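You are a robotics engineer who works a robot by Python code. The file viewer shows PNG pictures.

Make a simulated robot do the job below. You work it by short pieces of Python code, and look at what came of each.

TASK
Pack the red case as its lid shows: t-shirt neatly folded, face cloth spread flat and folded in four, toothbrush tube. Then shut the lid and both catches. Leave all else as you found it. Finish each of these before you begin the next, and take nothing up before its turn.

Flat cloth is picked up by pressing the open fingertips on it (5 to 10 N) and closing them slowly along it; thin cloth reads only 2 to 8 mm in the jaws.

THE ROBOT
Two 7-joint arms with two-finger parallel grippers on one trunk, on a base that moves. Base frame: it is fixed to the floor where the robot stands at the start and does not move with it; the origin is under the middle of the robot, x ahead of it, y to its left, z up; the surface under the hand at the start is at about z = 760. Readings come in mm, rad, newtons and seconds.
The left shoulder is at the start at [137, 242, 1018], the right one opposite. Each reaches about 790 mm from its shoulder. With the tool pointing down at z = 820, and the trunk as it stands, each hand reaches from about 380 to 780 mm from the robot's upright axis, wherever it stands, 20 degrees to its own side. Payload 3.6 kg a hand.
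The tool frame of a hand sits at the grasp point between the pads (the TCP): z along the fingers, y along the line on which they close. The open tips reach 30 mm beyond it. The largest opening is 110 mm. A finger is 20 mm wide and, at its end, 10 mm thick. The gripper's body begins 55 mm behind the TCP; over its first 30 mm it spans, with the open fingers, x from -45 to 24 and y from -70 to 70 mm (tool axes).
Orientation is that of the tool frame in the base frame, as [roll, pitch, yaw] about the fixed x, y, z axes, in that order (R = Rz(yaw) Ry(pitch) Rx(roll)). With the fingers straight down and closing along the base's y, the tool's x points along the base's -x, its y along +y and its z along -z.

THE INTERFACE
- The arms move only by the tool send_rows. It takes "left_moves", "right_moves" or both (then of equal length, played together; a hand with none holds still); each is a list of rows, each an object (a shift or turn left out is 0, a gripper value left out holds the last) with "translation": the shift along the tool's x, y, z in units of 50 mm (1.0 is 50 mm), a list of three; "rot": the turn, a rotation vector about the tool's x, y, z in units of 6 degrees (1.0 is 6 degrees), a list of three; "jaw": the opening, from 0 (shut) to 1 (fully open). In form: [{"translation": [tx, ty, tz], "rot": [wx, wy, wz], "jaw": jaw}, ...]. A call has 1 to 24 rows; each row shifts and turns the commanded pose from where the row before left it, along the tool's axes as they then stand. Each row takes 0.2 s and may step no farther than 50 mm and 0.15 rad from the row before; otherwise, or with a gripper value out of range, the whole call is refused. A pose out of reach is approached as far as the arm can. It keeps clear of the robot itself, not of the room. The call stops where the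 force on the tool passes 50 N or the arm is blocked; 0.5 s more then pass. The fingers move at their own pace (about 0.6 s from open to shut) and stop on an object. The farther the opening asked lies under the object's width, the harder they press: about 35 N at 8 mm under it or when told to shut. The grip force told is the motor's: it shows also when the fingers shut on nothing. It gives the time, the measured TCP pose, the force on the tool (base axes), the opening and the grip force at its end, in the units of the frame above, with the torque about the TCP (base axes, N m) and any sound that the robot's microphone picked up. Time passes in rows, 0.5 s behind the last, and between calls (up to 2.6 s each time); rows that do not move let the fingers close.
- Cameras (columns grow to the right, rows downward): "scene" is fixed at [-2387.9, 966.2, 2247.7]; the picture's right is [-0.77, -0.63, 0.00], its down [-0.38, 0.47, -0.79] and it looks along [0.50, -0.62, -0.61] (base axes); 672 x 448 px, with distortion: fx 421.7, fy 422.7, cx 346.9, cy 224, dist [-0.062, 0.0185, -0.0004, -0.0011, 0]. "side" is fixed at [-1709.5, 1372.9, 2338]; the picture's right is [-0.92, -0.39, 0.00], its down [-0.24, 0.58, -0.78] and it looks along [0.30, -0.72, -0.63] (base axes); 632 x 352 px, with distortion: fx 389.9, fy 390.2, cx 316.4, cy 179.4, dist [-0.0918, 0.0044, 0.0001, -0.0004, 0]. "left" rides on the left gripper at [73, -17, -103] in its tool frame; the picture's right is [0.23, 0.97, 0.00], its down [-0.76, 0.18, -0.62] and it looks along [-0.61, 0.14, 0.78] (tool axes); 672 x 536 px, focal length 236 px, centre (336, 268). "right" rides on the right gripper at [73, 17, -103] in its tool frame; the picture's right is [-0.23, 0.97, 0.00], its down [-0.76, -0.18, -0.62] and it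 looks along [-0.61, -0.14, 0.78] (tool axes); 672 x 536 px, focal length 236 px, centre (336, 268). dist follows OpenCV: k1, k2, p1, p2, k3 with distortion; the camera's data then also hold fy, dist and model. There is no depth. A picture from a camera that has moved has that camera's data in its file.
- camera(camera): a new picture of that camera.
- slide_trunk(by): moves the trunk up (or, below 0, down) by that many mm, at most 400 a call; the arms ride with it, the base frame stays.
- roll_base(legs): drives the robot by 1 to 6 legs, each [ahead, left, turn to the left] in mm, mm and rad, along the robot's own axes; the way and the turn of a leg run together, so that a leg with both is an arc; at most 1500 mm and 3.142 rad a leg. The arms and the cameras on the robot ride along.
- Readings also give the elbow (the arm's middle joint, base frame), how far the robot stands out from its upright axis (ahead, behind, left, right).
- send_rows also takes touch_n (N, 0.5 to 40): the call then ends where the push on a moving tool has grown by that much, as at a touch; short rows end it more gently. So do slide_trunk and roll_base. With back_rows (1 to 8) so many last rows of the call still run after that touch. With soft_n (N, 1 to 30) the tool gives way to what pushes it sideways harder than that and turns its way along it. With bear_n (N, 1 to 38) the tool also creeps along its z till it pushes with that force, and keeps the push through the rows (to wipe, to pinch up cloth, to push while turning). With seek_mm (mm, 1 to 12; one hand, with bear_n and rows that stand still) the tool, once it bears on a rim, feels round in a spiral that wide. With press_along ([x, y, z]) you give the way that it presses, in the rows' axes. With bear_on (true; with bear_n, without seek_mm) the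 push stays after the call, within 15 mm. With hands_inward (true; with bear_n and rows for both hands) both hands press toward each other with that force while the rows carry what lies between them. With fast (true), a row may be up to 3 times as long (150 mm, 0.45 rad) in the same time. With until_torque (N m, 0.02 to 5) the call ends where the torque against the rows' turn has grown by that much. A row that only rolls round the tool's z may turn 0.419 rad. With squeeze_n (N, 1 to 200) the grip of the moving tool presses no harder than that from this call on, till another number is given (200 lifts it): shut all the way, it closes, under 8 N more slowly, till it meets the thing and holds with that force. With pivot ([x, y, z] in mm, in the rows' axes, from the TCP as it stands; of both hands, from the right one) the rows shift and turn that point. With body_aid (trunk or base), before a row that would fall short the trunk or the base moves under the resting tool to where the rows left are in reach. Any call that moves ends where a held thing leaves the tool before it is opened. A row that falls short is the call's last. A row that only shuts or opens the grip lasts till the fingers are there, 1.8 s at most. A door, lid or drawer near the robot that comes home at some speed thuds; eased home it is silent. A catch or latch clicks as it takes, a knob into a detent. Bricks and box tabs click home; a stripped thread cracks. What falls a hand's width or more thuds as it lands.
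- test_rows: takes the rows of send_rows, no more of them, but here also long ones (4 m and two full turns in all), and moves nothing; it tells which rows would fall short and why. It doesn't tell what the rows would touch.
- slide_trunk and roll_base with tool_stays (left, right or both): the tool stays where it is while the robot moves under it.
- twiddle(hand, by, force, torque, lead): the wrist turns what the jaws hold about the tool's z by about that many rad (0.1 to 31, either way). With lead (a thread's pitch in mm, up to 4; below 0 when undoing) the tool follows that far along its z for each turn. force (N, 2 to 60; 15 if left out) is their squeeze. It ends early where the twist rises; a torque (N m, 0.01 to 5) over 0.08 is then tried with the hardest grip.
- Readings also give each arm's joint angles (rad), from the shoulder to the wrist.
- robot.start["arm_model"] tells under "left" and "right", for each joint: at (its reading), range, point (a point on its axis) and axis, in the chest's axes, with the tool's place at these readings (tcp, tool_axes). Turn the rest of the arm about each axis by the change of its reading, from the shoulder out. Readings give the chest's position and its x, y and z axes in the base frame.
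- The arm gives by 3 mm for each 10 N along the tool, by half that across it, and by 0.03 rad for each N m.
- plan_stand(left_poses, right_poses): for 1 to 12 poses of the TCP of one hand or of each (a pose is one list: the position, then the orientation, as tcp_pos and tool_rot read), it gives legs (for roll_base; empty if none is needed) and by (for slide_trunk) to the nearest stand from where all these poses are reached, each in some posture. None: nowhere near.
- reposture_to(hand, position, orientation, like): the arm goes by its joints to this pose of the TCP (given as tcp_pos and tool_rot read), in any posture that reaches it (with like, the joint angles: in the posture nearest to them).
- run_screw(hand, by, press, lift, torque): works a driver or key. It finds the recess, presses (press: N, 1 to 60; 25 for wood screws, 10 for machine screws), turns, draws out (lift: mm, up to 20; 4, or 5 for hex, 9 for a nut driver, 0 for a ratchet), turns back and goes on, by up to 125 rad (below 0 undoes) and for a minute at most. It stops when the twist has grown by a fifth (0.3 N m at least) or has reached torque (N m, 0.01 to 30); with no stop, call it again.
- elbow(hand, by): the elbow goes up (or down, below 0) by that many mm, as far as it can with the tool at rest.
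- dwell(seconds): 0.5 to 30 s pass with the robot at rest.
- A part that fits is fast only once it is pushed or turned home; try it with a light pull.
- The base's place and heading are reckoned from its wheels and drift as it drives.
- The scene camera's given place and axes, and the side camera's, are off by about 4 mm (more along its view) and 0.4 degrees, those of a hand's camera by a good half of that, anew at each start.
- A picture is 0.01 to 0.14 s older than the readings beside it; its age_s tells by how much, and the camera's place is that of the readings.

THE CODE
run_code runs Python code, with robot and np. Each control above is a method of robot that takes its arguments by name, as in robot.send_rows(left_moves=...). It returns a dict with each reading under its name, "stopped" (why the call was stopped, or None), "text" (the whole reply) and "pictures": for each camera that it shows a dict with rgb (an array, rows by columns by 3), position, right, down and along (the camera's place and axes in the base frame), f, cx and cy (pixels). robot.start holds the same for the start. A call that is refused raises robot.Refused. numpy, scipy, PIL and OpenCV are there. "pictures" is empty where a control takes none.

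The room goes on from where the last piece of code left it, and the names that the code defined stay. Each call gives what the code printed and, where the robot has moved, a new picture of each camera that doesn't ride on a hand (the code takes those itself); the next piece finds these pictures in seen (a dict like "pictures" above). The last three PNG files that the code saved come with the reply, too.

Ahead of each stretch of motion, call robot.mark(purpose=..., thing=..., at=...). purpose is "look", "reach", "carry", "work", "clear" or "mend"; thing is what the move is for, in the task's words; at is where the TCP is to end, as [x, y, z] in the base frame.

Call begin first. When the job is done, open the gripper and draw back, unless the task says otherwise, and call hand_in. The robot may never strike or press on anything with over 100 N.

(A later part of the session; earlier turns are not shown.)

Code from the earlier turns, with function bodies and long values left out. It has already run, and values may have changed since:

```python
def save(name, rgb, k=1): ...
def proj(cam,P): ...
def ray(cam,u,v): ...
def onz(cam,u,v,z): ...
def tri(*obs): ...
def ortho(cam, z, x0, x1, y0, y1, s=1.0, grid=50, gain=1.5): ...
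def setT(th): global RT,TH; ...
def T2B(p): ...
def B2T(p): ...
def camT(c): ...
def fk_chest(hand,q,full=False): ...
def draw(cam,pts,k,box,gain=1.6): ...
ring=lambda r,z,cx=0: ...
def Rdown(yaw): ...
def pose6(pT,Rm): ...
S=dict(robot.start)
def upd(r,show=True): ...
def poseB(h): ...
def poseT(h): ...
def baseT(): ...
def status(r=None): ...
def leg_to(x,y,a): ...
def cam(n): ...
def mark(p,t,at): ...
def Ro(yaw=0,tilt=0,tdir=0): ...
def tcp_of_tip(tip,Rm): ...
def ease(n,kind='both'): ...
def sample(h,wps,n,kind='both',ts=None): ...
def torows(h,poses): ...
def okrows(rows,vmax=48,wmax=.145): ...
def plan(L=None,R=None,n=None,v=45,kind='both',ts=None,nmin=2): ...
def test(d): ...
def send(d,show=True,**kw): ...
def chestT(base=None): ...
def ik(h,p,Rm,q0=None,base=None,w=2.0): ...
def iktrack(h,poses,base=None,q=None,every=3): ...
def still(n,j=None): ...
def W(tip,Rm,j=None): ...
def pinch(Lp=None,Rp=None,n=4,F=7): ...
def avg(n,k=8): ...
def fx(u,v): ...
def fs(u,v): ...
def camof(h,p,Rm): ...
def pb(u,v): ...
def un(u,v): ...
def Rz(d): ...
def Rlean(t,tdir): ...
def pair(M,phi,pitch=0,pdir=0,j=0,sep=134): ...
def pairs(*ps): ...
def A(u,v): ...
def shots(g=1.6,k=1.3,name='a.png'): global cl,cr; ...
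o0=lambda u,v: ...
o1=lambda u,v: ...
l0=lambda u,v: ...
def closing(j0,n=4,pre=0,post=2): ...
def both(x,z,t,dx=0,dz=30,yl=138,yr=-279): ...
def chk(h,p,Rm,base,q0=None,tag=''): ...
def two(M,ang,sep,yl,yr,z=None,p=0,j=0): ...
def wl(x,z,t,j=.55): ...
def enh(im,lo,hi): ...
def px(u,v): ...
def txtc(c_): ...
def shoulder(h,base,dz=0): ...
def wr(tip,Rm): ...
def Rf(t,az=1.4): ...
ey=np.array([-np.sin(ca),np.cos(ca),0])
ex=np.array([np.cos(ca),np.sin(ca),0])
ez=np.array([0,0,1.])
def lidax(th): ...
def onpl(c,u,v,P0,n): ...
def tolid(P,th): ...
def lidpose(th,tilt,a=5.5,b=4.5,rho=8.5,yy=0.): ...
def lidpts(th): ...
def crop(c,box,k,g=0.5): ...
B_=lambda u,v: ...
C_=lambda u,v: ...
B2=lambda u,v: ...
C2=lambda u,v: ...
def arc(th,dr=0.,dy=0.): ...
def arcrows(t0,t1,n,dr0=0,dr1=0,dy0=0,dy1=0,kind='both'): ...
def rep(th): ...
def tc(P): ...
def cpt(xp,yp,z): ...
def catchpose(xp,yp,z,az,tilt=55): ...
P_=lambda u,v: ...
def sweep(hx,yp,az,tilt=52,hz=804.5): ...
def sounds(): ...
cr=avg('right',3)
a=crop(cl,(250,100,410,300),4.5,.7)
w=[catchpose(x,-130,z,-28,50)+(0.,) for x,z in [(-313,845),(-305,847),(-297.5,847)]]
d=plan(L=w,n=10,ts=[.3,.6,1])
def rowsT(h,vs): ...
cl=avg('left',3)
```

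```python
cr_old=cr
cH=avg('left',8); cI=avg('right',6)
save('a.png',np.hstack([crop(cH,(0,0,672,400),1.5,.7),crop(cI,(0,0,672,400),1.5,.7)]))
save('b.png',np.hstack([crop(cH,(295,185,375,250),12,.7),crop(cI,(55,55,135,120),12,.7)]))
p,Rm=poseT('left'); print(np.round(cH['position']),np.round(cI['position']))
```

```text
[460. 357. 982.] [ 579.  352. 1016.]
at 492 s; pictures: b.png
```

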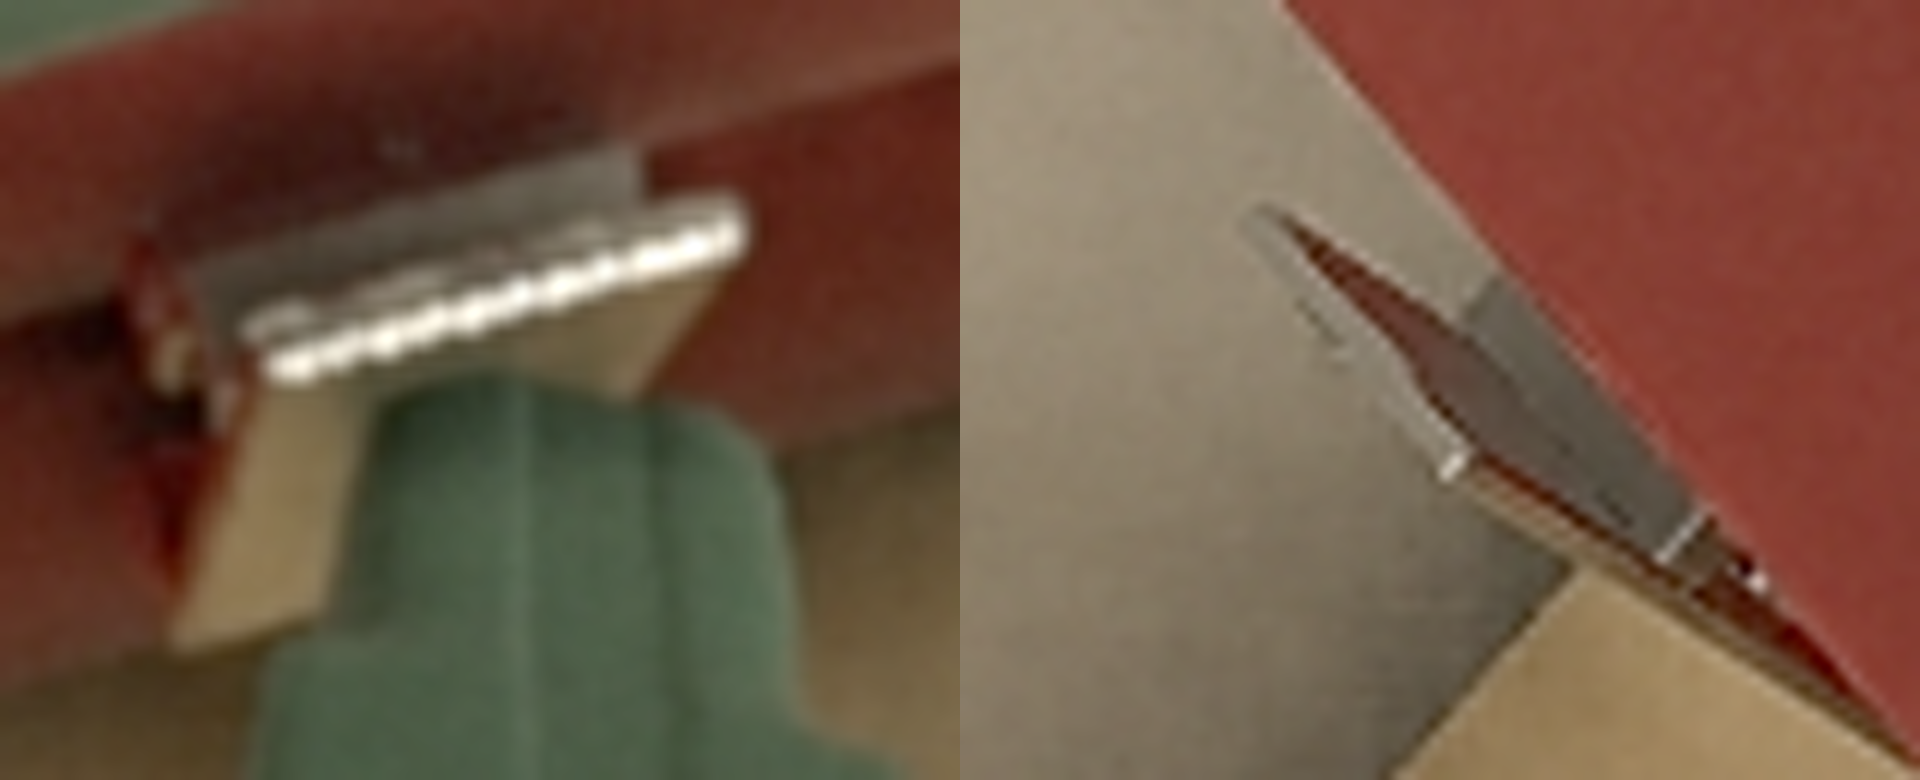

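View /workdir/runs/start0/a.png

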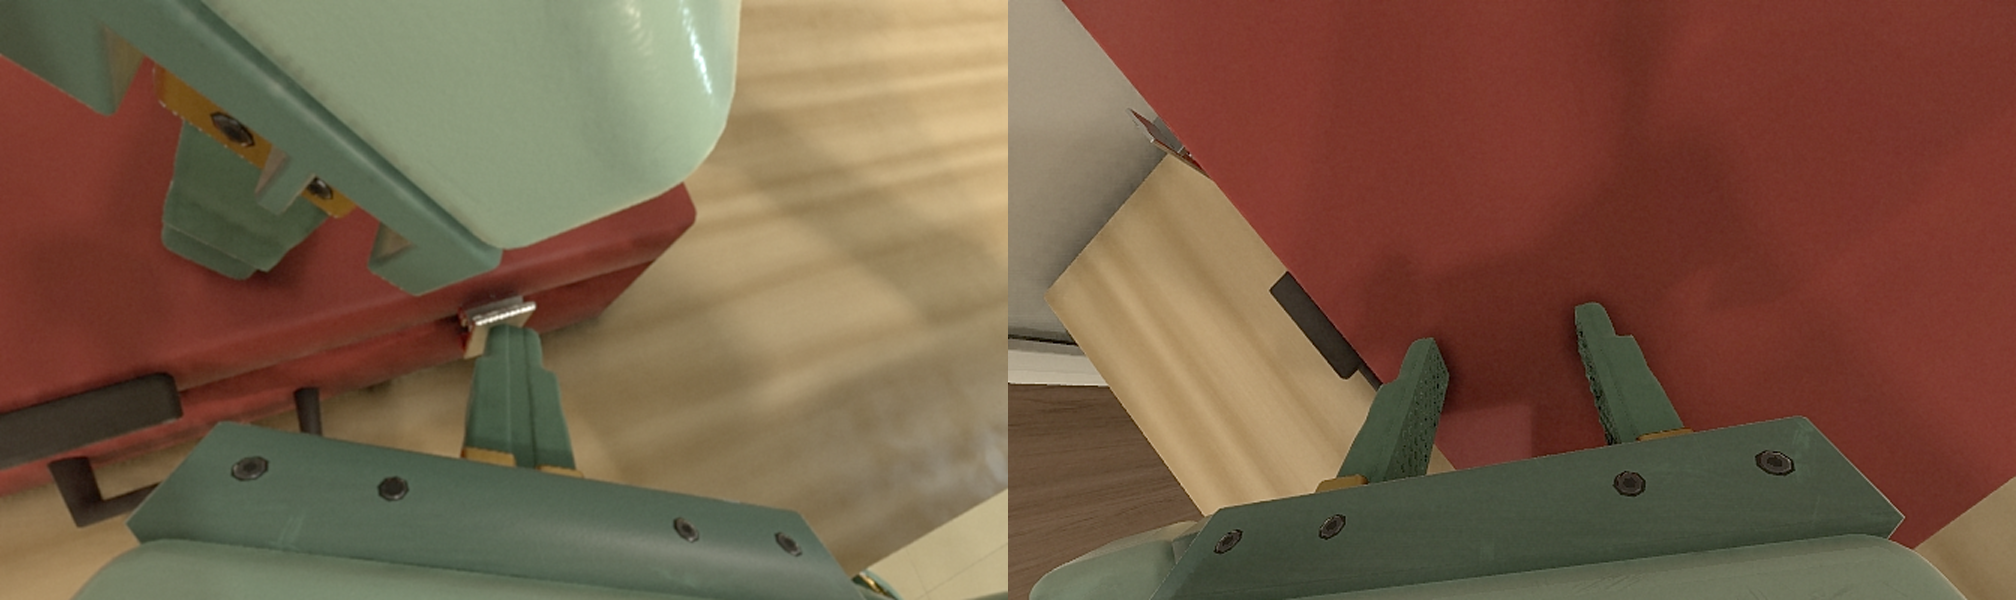

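```python
Hh=lambda u,v:(295+u/12,185+v/12)
print('top L',tc(onz(cH,*Hh(268,385),857)),'top R',tc(onz(cH,*Hh(748,250),857)),'bottom L',tc(onz(cH,*Hh(170,655),804)))
print('seam',tc(onz(cH,*Hh(0,330),835)),tc(onz(cH,*Hh(950,65),835)))
print('hook edge',tc(onz(cH,*Hh(185,268),845)),tc(onz(cH,*Hh(640,145),845)))
Ii=lambda u,v:(55+(u-960)/12,55+v/12)
print('left lever top',tc(onz(cI,*Ii(1440,480),857)),tc(onz(cI,*Ii(1240,215),857)),'lid edge',tc(onz(cI,*Ii(1285,0),864)),tc(onz(cI,*Ii(1920,745),864)))
def edge(c):
    im=c['rgb'].astype(float); red=(im[...,0]>1.9*im[...,1])
    out=[]
    for v in (10,40,140,170):
        u=np.argmax(red[v,20:300]&red[v,21:301]&red[v,24:304])+20
        out.append(tc(onz(c,u,v+.5,864))[:2])
    return out
print(edge(cr_old)); print(edge(cI))
```

```text
top L [-300.7 -123.   857. ] top R [-300.4 -147.7  857. ] bottom L [-297.6 -123.   804. ]
seam [-286.  -115.1  835. ] [-284.9 -173.   835. ]
hook edge [-289.3 -123.7  845. ] [-289.  -149.2  845. ]
left lever top [-294.7  144.7  857. ] [-293.6  169.8  857. ] lid edge [-279.1  165.5  864. ] [-278.9   95.7  864. ]
[array([-281.1,  221. ]), array([-282.7,  186.6]), array([-286. ,   78.3]), array([-286.8,   47.9])]
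[array([-278.8,  218.2]), array([-279. ,  182.4]), array([-279.4,   71.2]), array([-279.6,   40.4])]
at 492 s; pictures: none, as the robot has not moved
```

```python
p,Rm=poseT('left')
R_=Rf(52,6.4); p_=np.array([466.1,594.4,857.3])
c_4=dict(cH); M=R_@Rm.T
for k in ('right','down','along'): c_4[k]=M@cH[k]
c_4['position']=p_+M@(cH['position']-p)
Q=lambda u,v:(270+u/4.5,100+v/4.5)
print('top L',tc(onz(c_4,*Q(226,452),857)),'top R',tc(onz(c_4,*Q(411,513),857)),'bottom L',tc(onz(c_4,*Q(196,607),804)))
print('seam',tc(onz(c_4,*Q(440,522),835)),tc(onz(c_4,*Q(700,605),835)),tc(onz(c_4,*Q(30,397),835)))
print('bottom edge',tc(onz(c_4,*Q(0,560),765)),tc(onz(c_4,*Q(680,760),765)))
print('lid edge',tc(onz(c_4,*Q(0,290),863)),tc(onz(c_4,*Q(700,500),863)))
print('now lid edge',tc(onz(cH,*Hh(0,190),863)),tc(onz(cH,*Hh(600,30),863)),'bottom',tc(onz(cH,*Hh(0,690),765)),tc(onz(cH,*Hh(950,410),765)))
print(S['text'])
```

```text
top L [-301.3  158.8  857. ] top R [-301.9  133.9  857. ] bottom L [-302.   157.6  804. ]
seam [-289.8  125.1  835. ] [-290.5   81.5  835. ] [-289.7  188.5  835. ]
bottom edge [-288.9  199.4  765. ] [-290.6   44.8  765. ]
lid edge [-292.8  189.5  863. ] [-291.4   98.1  863. ]
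now lid edge [-291.1 -113.2  863. ] [-290.5 -142.1  863. ] bottom [-286.2 -115.6  765. ] [-285.7 -198.8  765. ]
time: 492.3
left_tcp_pos: [580.0, 9.0, 858.2]
left_tool_rot: [3.137, -0.864, -1.049]
left_wrist_force: [-10.1, 8.7, -2.5]
left_moment: [-0.12, 0.23, -0.35]
left_gripper_width: 0.0
left_finger_force: 24.7
left_joint angles: [-0.553, 2.375, 0.534, 2.082, -2.175, 0.093, 0.846]
left_elbow: [386.8, 333.0, 1151.0]
right_tcp_pos: [678.3, -8.0, 890.7]
right_tool_rot: [3.138, -0.684, 0.463]
right_wrist_force: [4.5, -3.5, 21.8]
right_still pressing with: 22
right_moment: [0.09, -0.34, -0.06]
right_gripper_width: 55.5
right_finger_force: 0.0
right_joint angles: [1.908, -0.143, -1.522, 1.037, -2.332, 1.234, 0.321]
right_elbow: [398.0, -292.0, 1024.9]
left joints allow a turn about the tool's z of: [4.538, -2.793]
trunk travel left (down, up): [-141.0, 622.0]
robot x, y, heading: [-11.2, -58.4, -0.155]
stands out: [710.0, 320.0, 520.0, 300.0]
chest position: [102.2, -75.1, 1027.6]
chest axes: [[0.9351, -0.1464, -0.3226], [0.1548, 0.988, 0.0002], [0.3187, -0.0501, 0.9465]]
at 492 s; pictures: none, as the robot has not moved
```

```python
pR,RR=poseT('right')
mark('work','lid (steady the case)',pR)
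r=send({'right_moves':still(2)},bear_n=37,bear_on=True,press_along=[float(v) for v in RR.T@np.array([0,0,-1.])])
print(sounds())
mark('work','right catch',poseT('left')[0]+5*ex)
r=send({'left_moves':rowsT('left',[ex*2.0+ez*.3]*3)}); print(sounds())
cJ=avg('left',6); save('a.png',crop(cJ,(295,185,375,250),12,.7))
```

```text
right joints allow a turn about the tool's z of: [2.967, -3.491]
left T [478.8 327.1 858.6] z [ 0.68 -0.35 -0.65] y [-0.45 -0.89  0.  ] F [-12.4   1.6  -2.6] w 0.0 g 24.4 q [-0.56  2.37  0.54  2.08 -2.18  0.09  0.84]
right T [569.8 367.5 890.5] z [ 0.32  0.55 -0.77] y [ 0.86 -0.5   0.  ] F [ 6.1 -0.3 34.5] w 55.5 g 0.0 q [ 1.9  -0.14 -1.52  1.04 -2.34  1.22  0.33]
base [ 22.977 -54.825   0.43 ] chest [ 125.8   -6.8 1027.9] t 492.9
[]
left joints allow a turn about the tool's z of: [4.538, -2.793]|heard: click
left T [481.3 327.2 859.9] z [ 0.68 -0.35 -0.65] y [-0.45 -0.89  0.  ] F [-17.6   1.3  -2. ] w 0.0 g 24.2 q [-0.55  2.4   0.52  2.07 -2.15  0.07  0.85]
right T [569.8 367.3 890.4] z [ 0.33  0.56 -0.76] y [ 0.86 -0.5   0.  ] F [ 7.5 -0.4 35.7] w 55.5 g 0.1 q [ 1.9  -0.14 -1.52  1.05 -2.35  1.22  0.34]
base [ 22.838 -54.797   0.43 ] chest [ 125.3   -6.9 1027.7] t 493.8
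['heard: click']
at 494 s; pictures: scene, side, a.png
```

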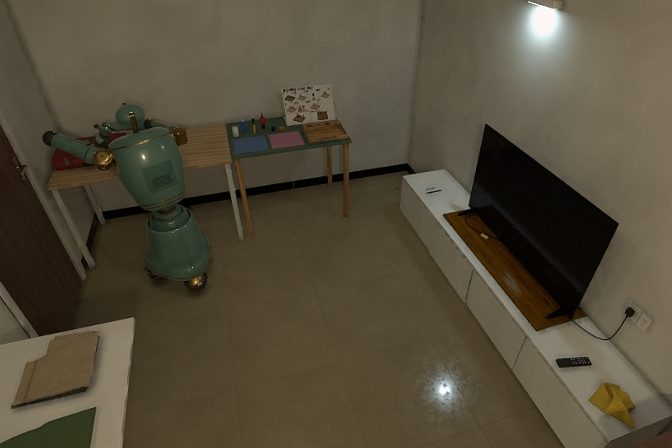

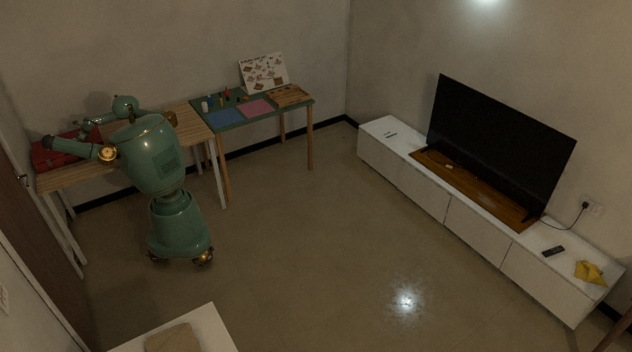

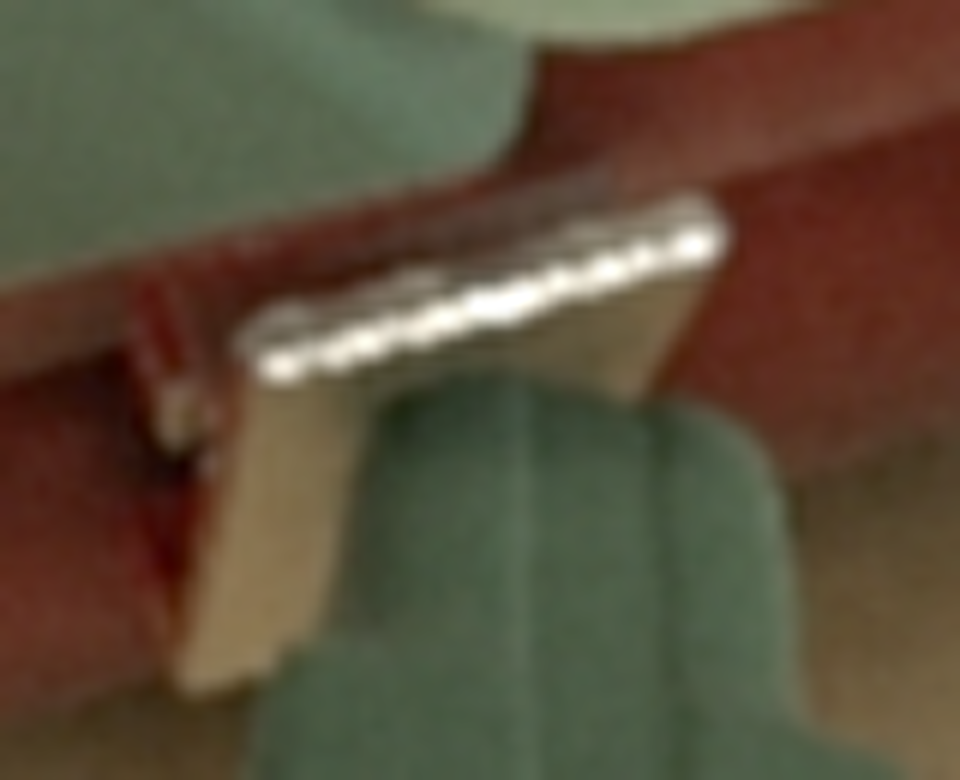

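```python
pL,RL=poseT('left'); pR,RR=poseT('right')
endL=np.array([385,465,905.]); endR=np.array([505,120,975.])
d=plan(L=[(pL-30*ex+6*ey+4*ez,RL,0.),(np.array([415,385,880.]),Rf(48,-14),.4),(endL,Rf(46,0),1.)],
       R=[(pR+[0,0,4],RR,.5),(pR+[0,-25,55],RR,.6),(endR,Rf(25,35),1.)],ts=[.2,.45,1],v=48)
t=test(d)
if 'every row' in t['text']:
    mark('clear','red case',endL)
    r=send(d); print(sounds(),B2T(S['left_elbow']))
cK=avg('left',8); cL=avg('right',6)
save('a.png',crop(cK,(0,0,672,400),2.6,.7)); save('b.png',crop(cL,(0,0,672,400),2,.7))
```

```text
12 rows: every row is in reach
left joints allow a turn about the tool's z of: [4.712, -2.618]|right joints allow a turn about the tool's z of: [2.618, -4.014]
left T [391.6 466.5 904.3] z [ 0.72  0.   -0.69] y [ 0. -1.  0.] F [ 0.   1.8 -1.3] w 109.8 g 0.0 q [ 0.06  2.24 -0.04  2.22 -1.99  0.21  0.81]
right T [506.4 123.9 964.6] z [ 0.32  0.22 -0.92] y [ 0.58 -0.82  0.01] F [-0.6  0.4  0.1] w 110.0 g 0.0 q [ 2.23  0.41 -1.52  1.98 -2.22  1.88  0.79]
base [ 22.977 -54.825   0.43 ] chest [ 128.8   -4.7 1027. ] t 497.3
[] [  14.5670965   478.41096319 1197.9       ]
at 497 s; pictures: scene, side, a.png, b.png
```

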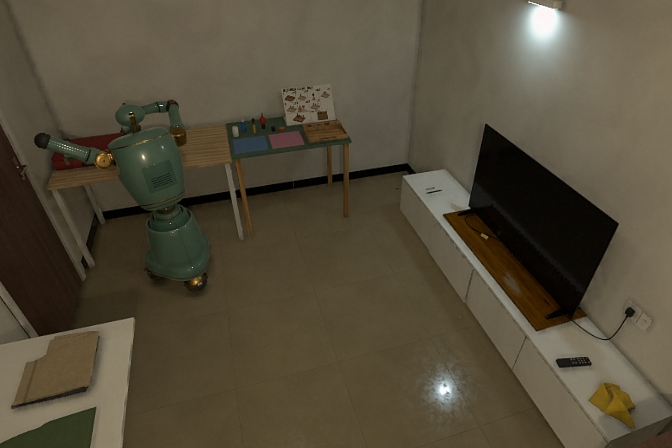

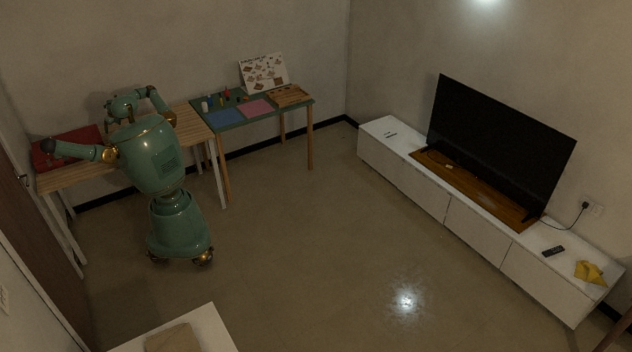

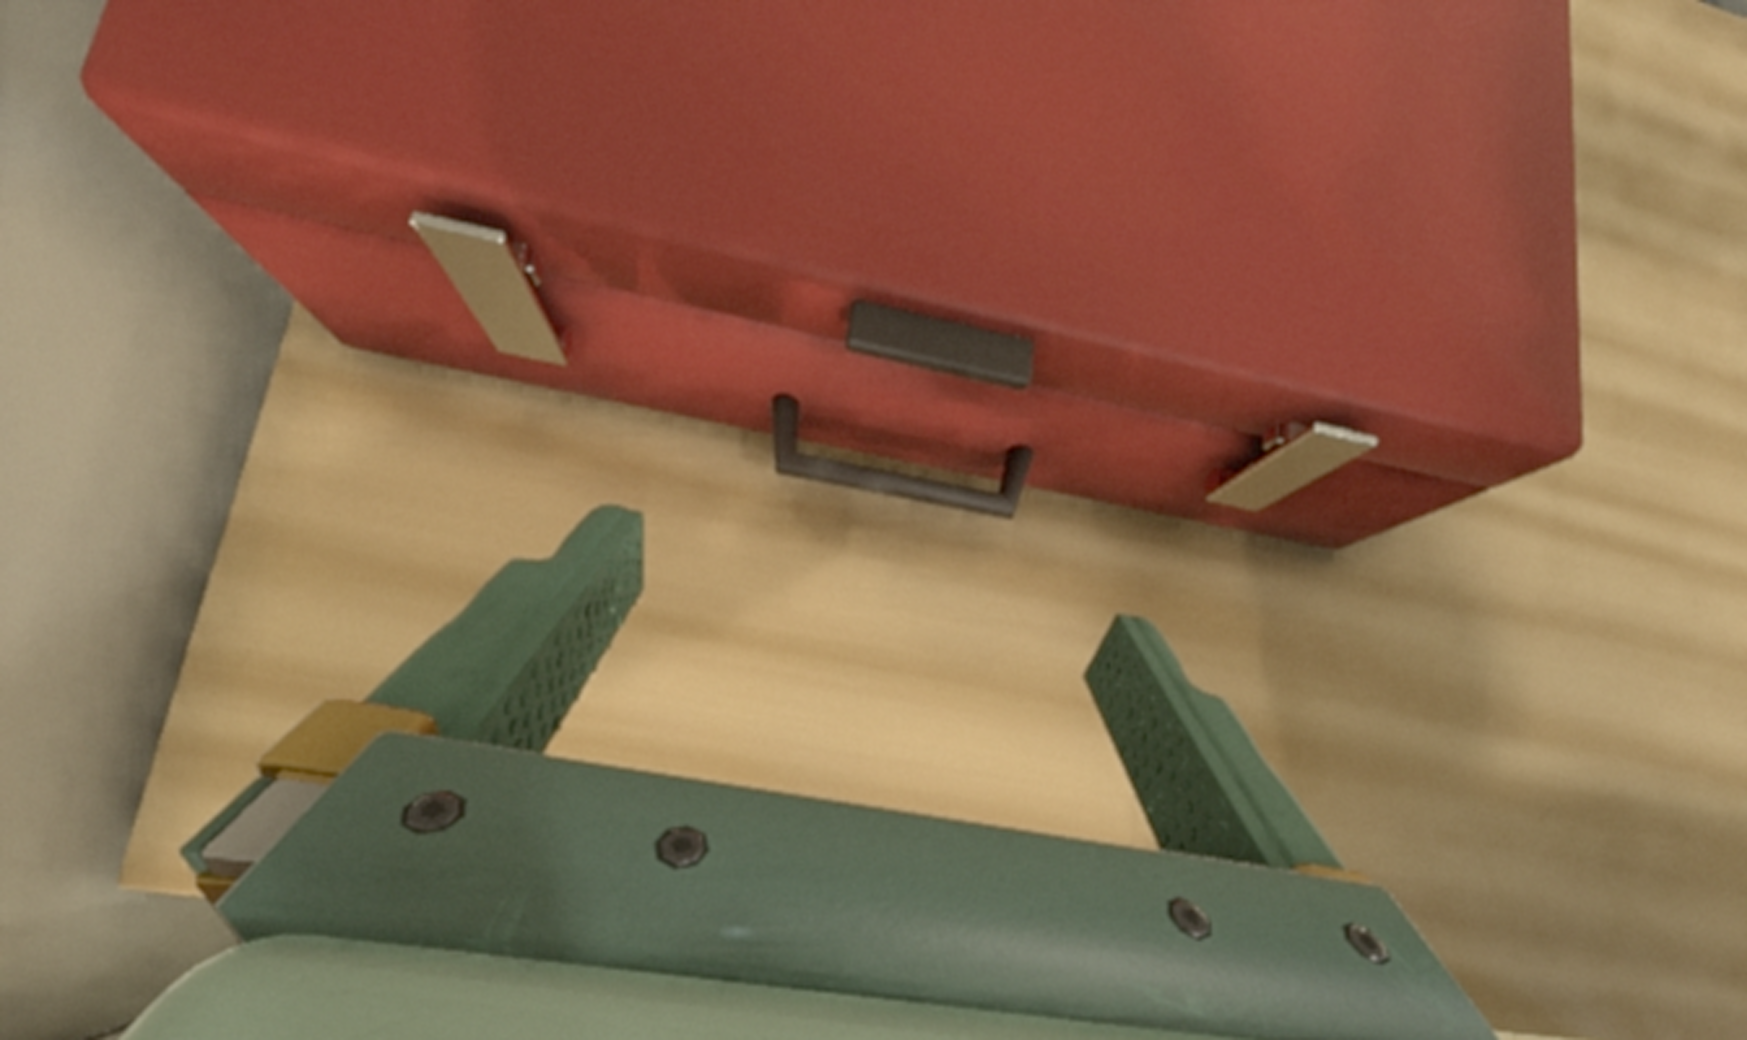

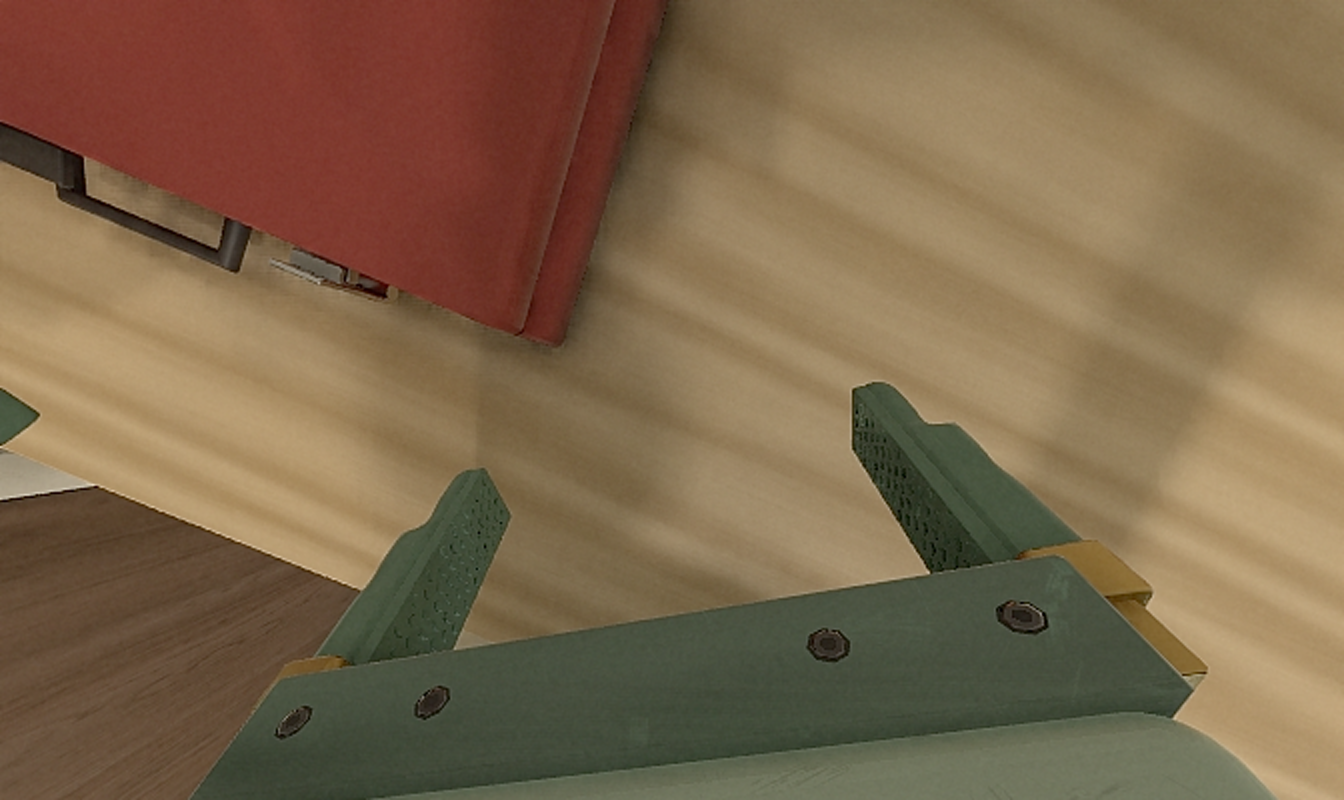

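```python
K=lambda u,v:(u/2.6,v/2.6)
for nm,pts in {'left':[(411,222,857),(502,243,857),(498,352,804),(566,365,804)],'right':[(1316,433,857),(1377,447,857),(1206,500,804),(1255,511,804)],'seam':[(203,200,835),(700,310,835),(1200,425,835),(1490,488,835)]}.items():
    print(nm,[list(tc(onz(cK,*K(u,v),z))[:2]) for u,v,z in pts])
sc=avg('scene',8); sd=avg('side',8)
s0=robot.start['pictures']['scene']; d0=robot.start['pictures']['side']
save('a.png',np.vstack([np.hstack([crop(s0,(0,70,360,260),2.4,.7),crop(sc,(0,70,360,260),2.4,.7)]),np.hstack([crop(d0,(0,40,360,230),2.4,.7),crop(sd,(0,40,360,230),2.4,.7)])]))
```

```text
left [[np.float64(-297.7), np.float64(155.1)], [np.float64(-297.1), np.float64(131.5)], [np.float64(-298.0), np.float64(153.8)], [np.float64(-297.1), np.float64(130.6)]]
right [[np.float64(-291.9), np.float64(-132.8)], [np.float64(-291.3), np.float64(-157.5)], [np.float64(-292.6), np.float64(-131.3)], [np.float64(-292.5), np.float64(-155.2)]]
seam [[np.float64(-289.9), np.float64(225.2)], [np.float64(-285.9), np.float64(80.8)], [np.float64(-282.6), np.float64(-104.1)], [np.float64(-278.6), np.float64(-236.2)]]
at 497 s; pictures: a.png
```

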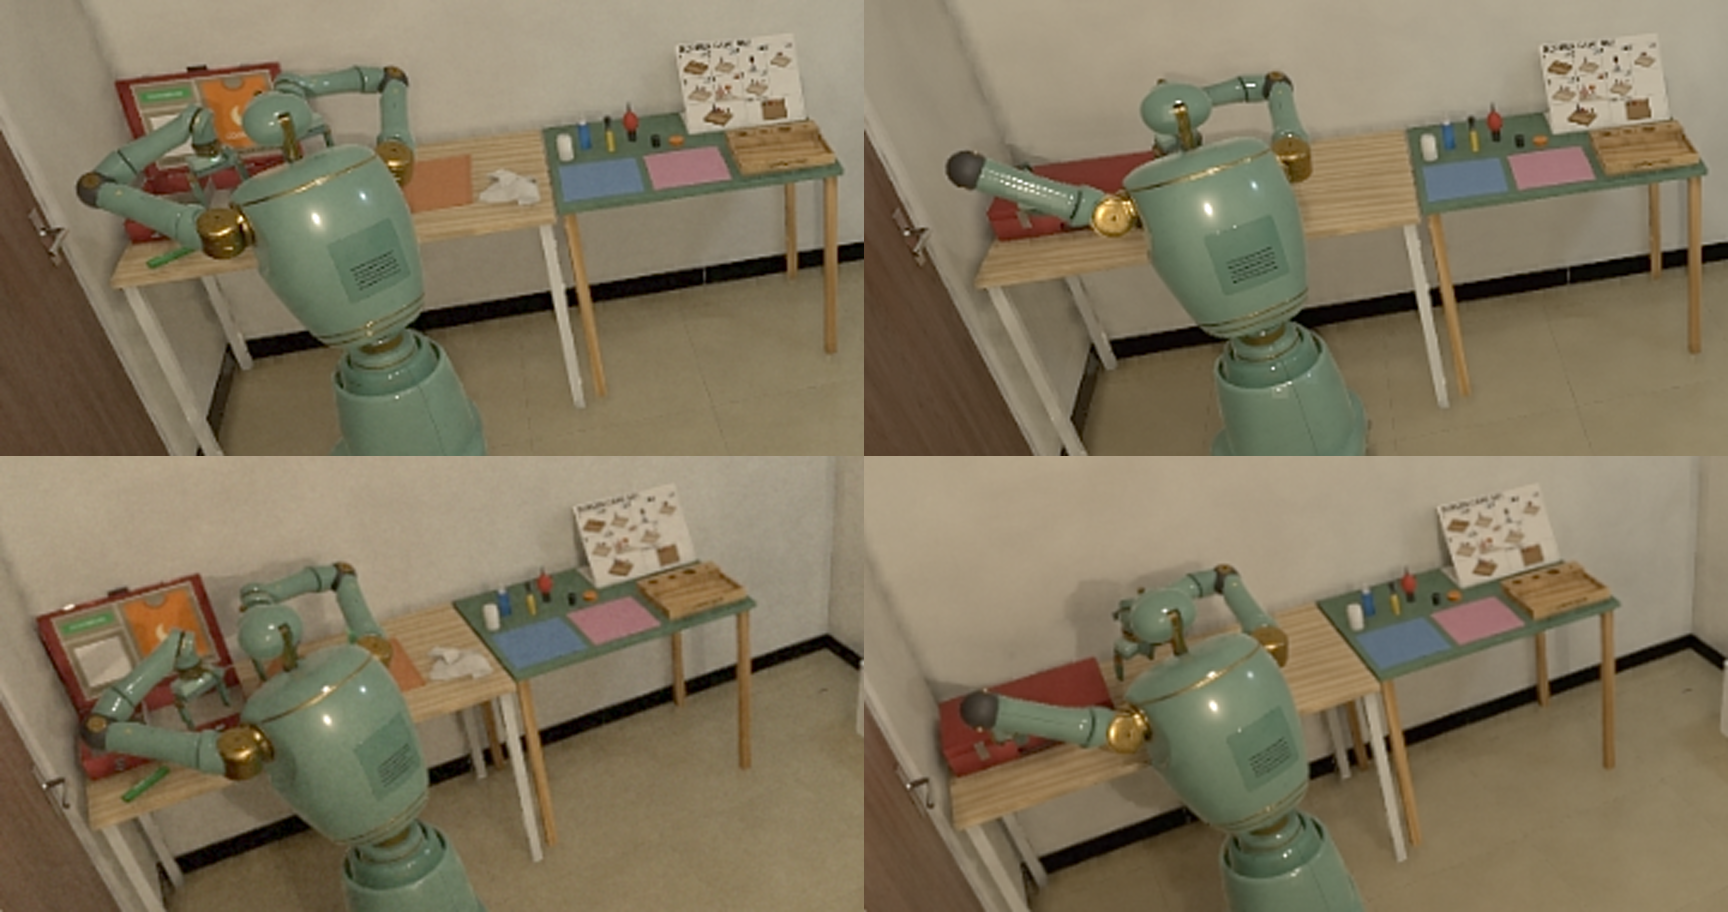

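Request:
hand_in()

```text
Handed in.
```

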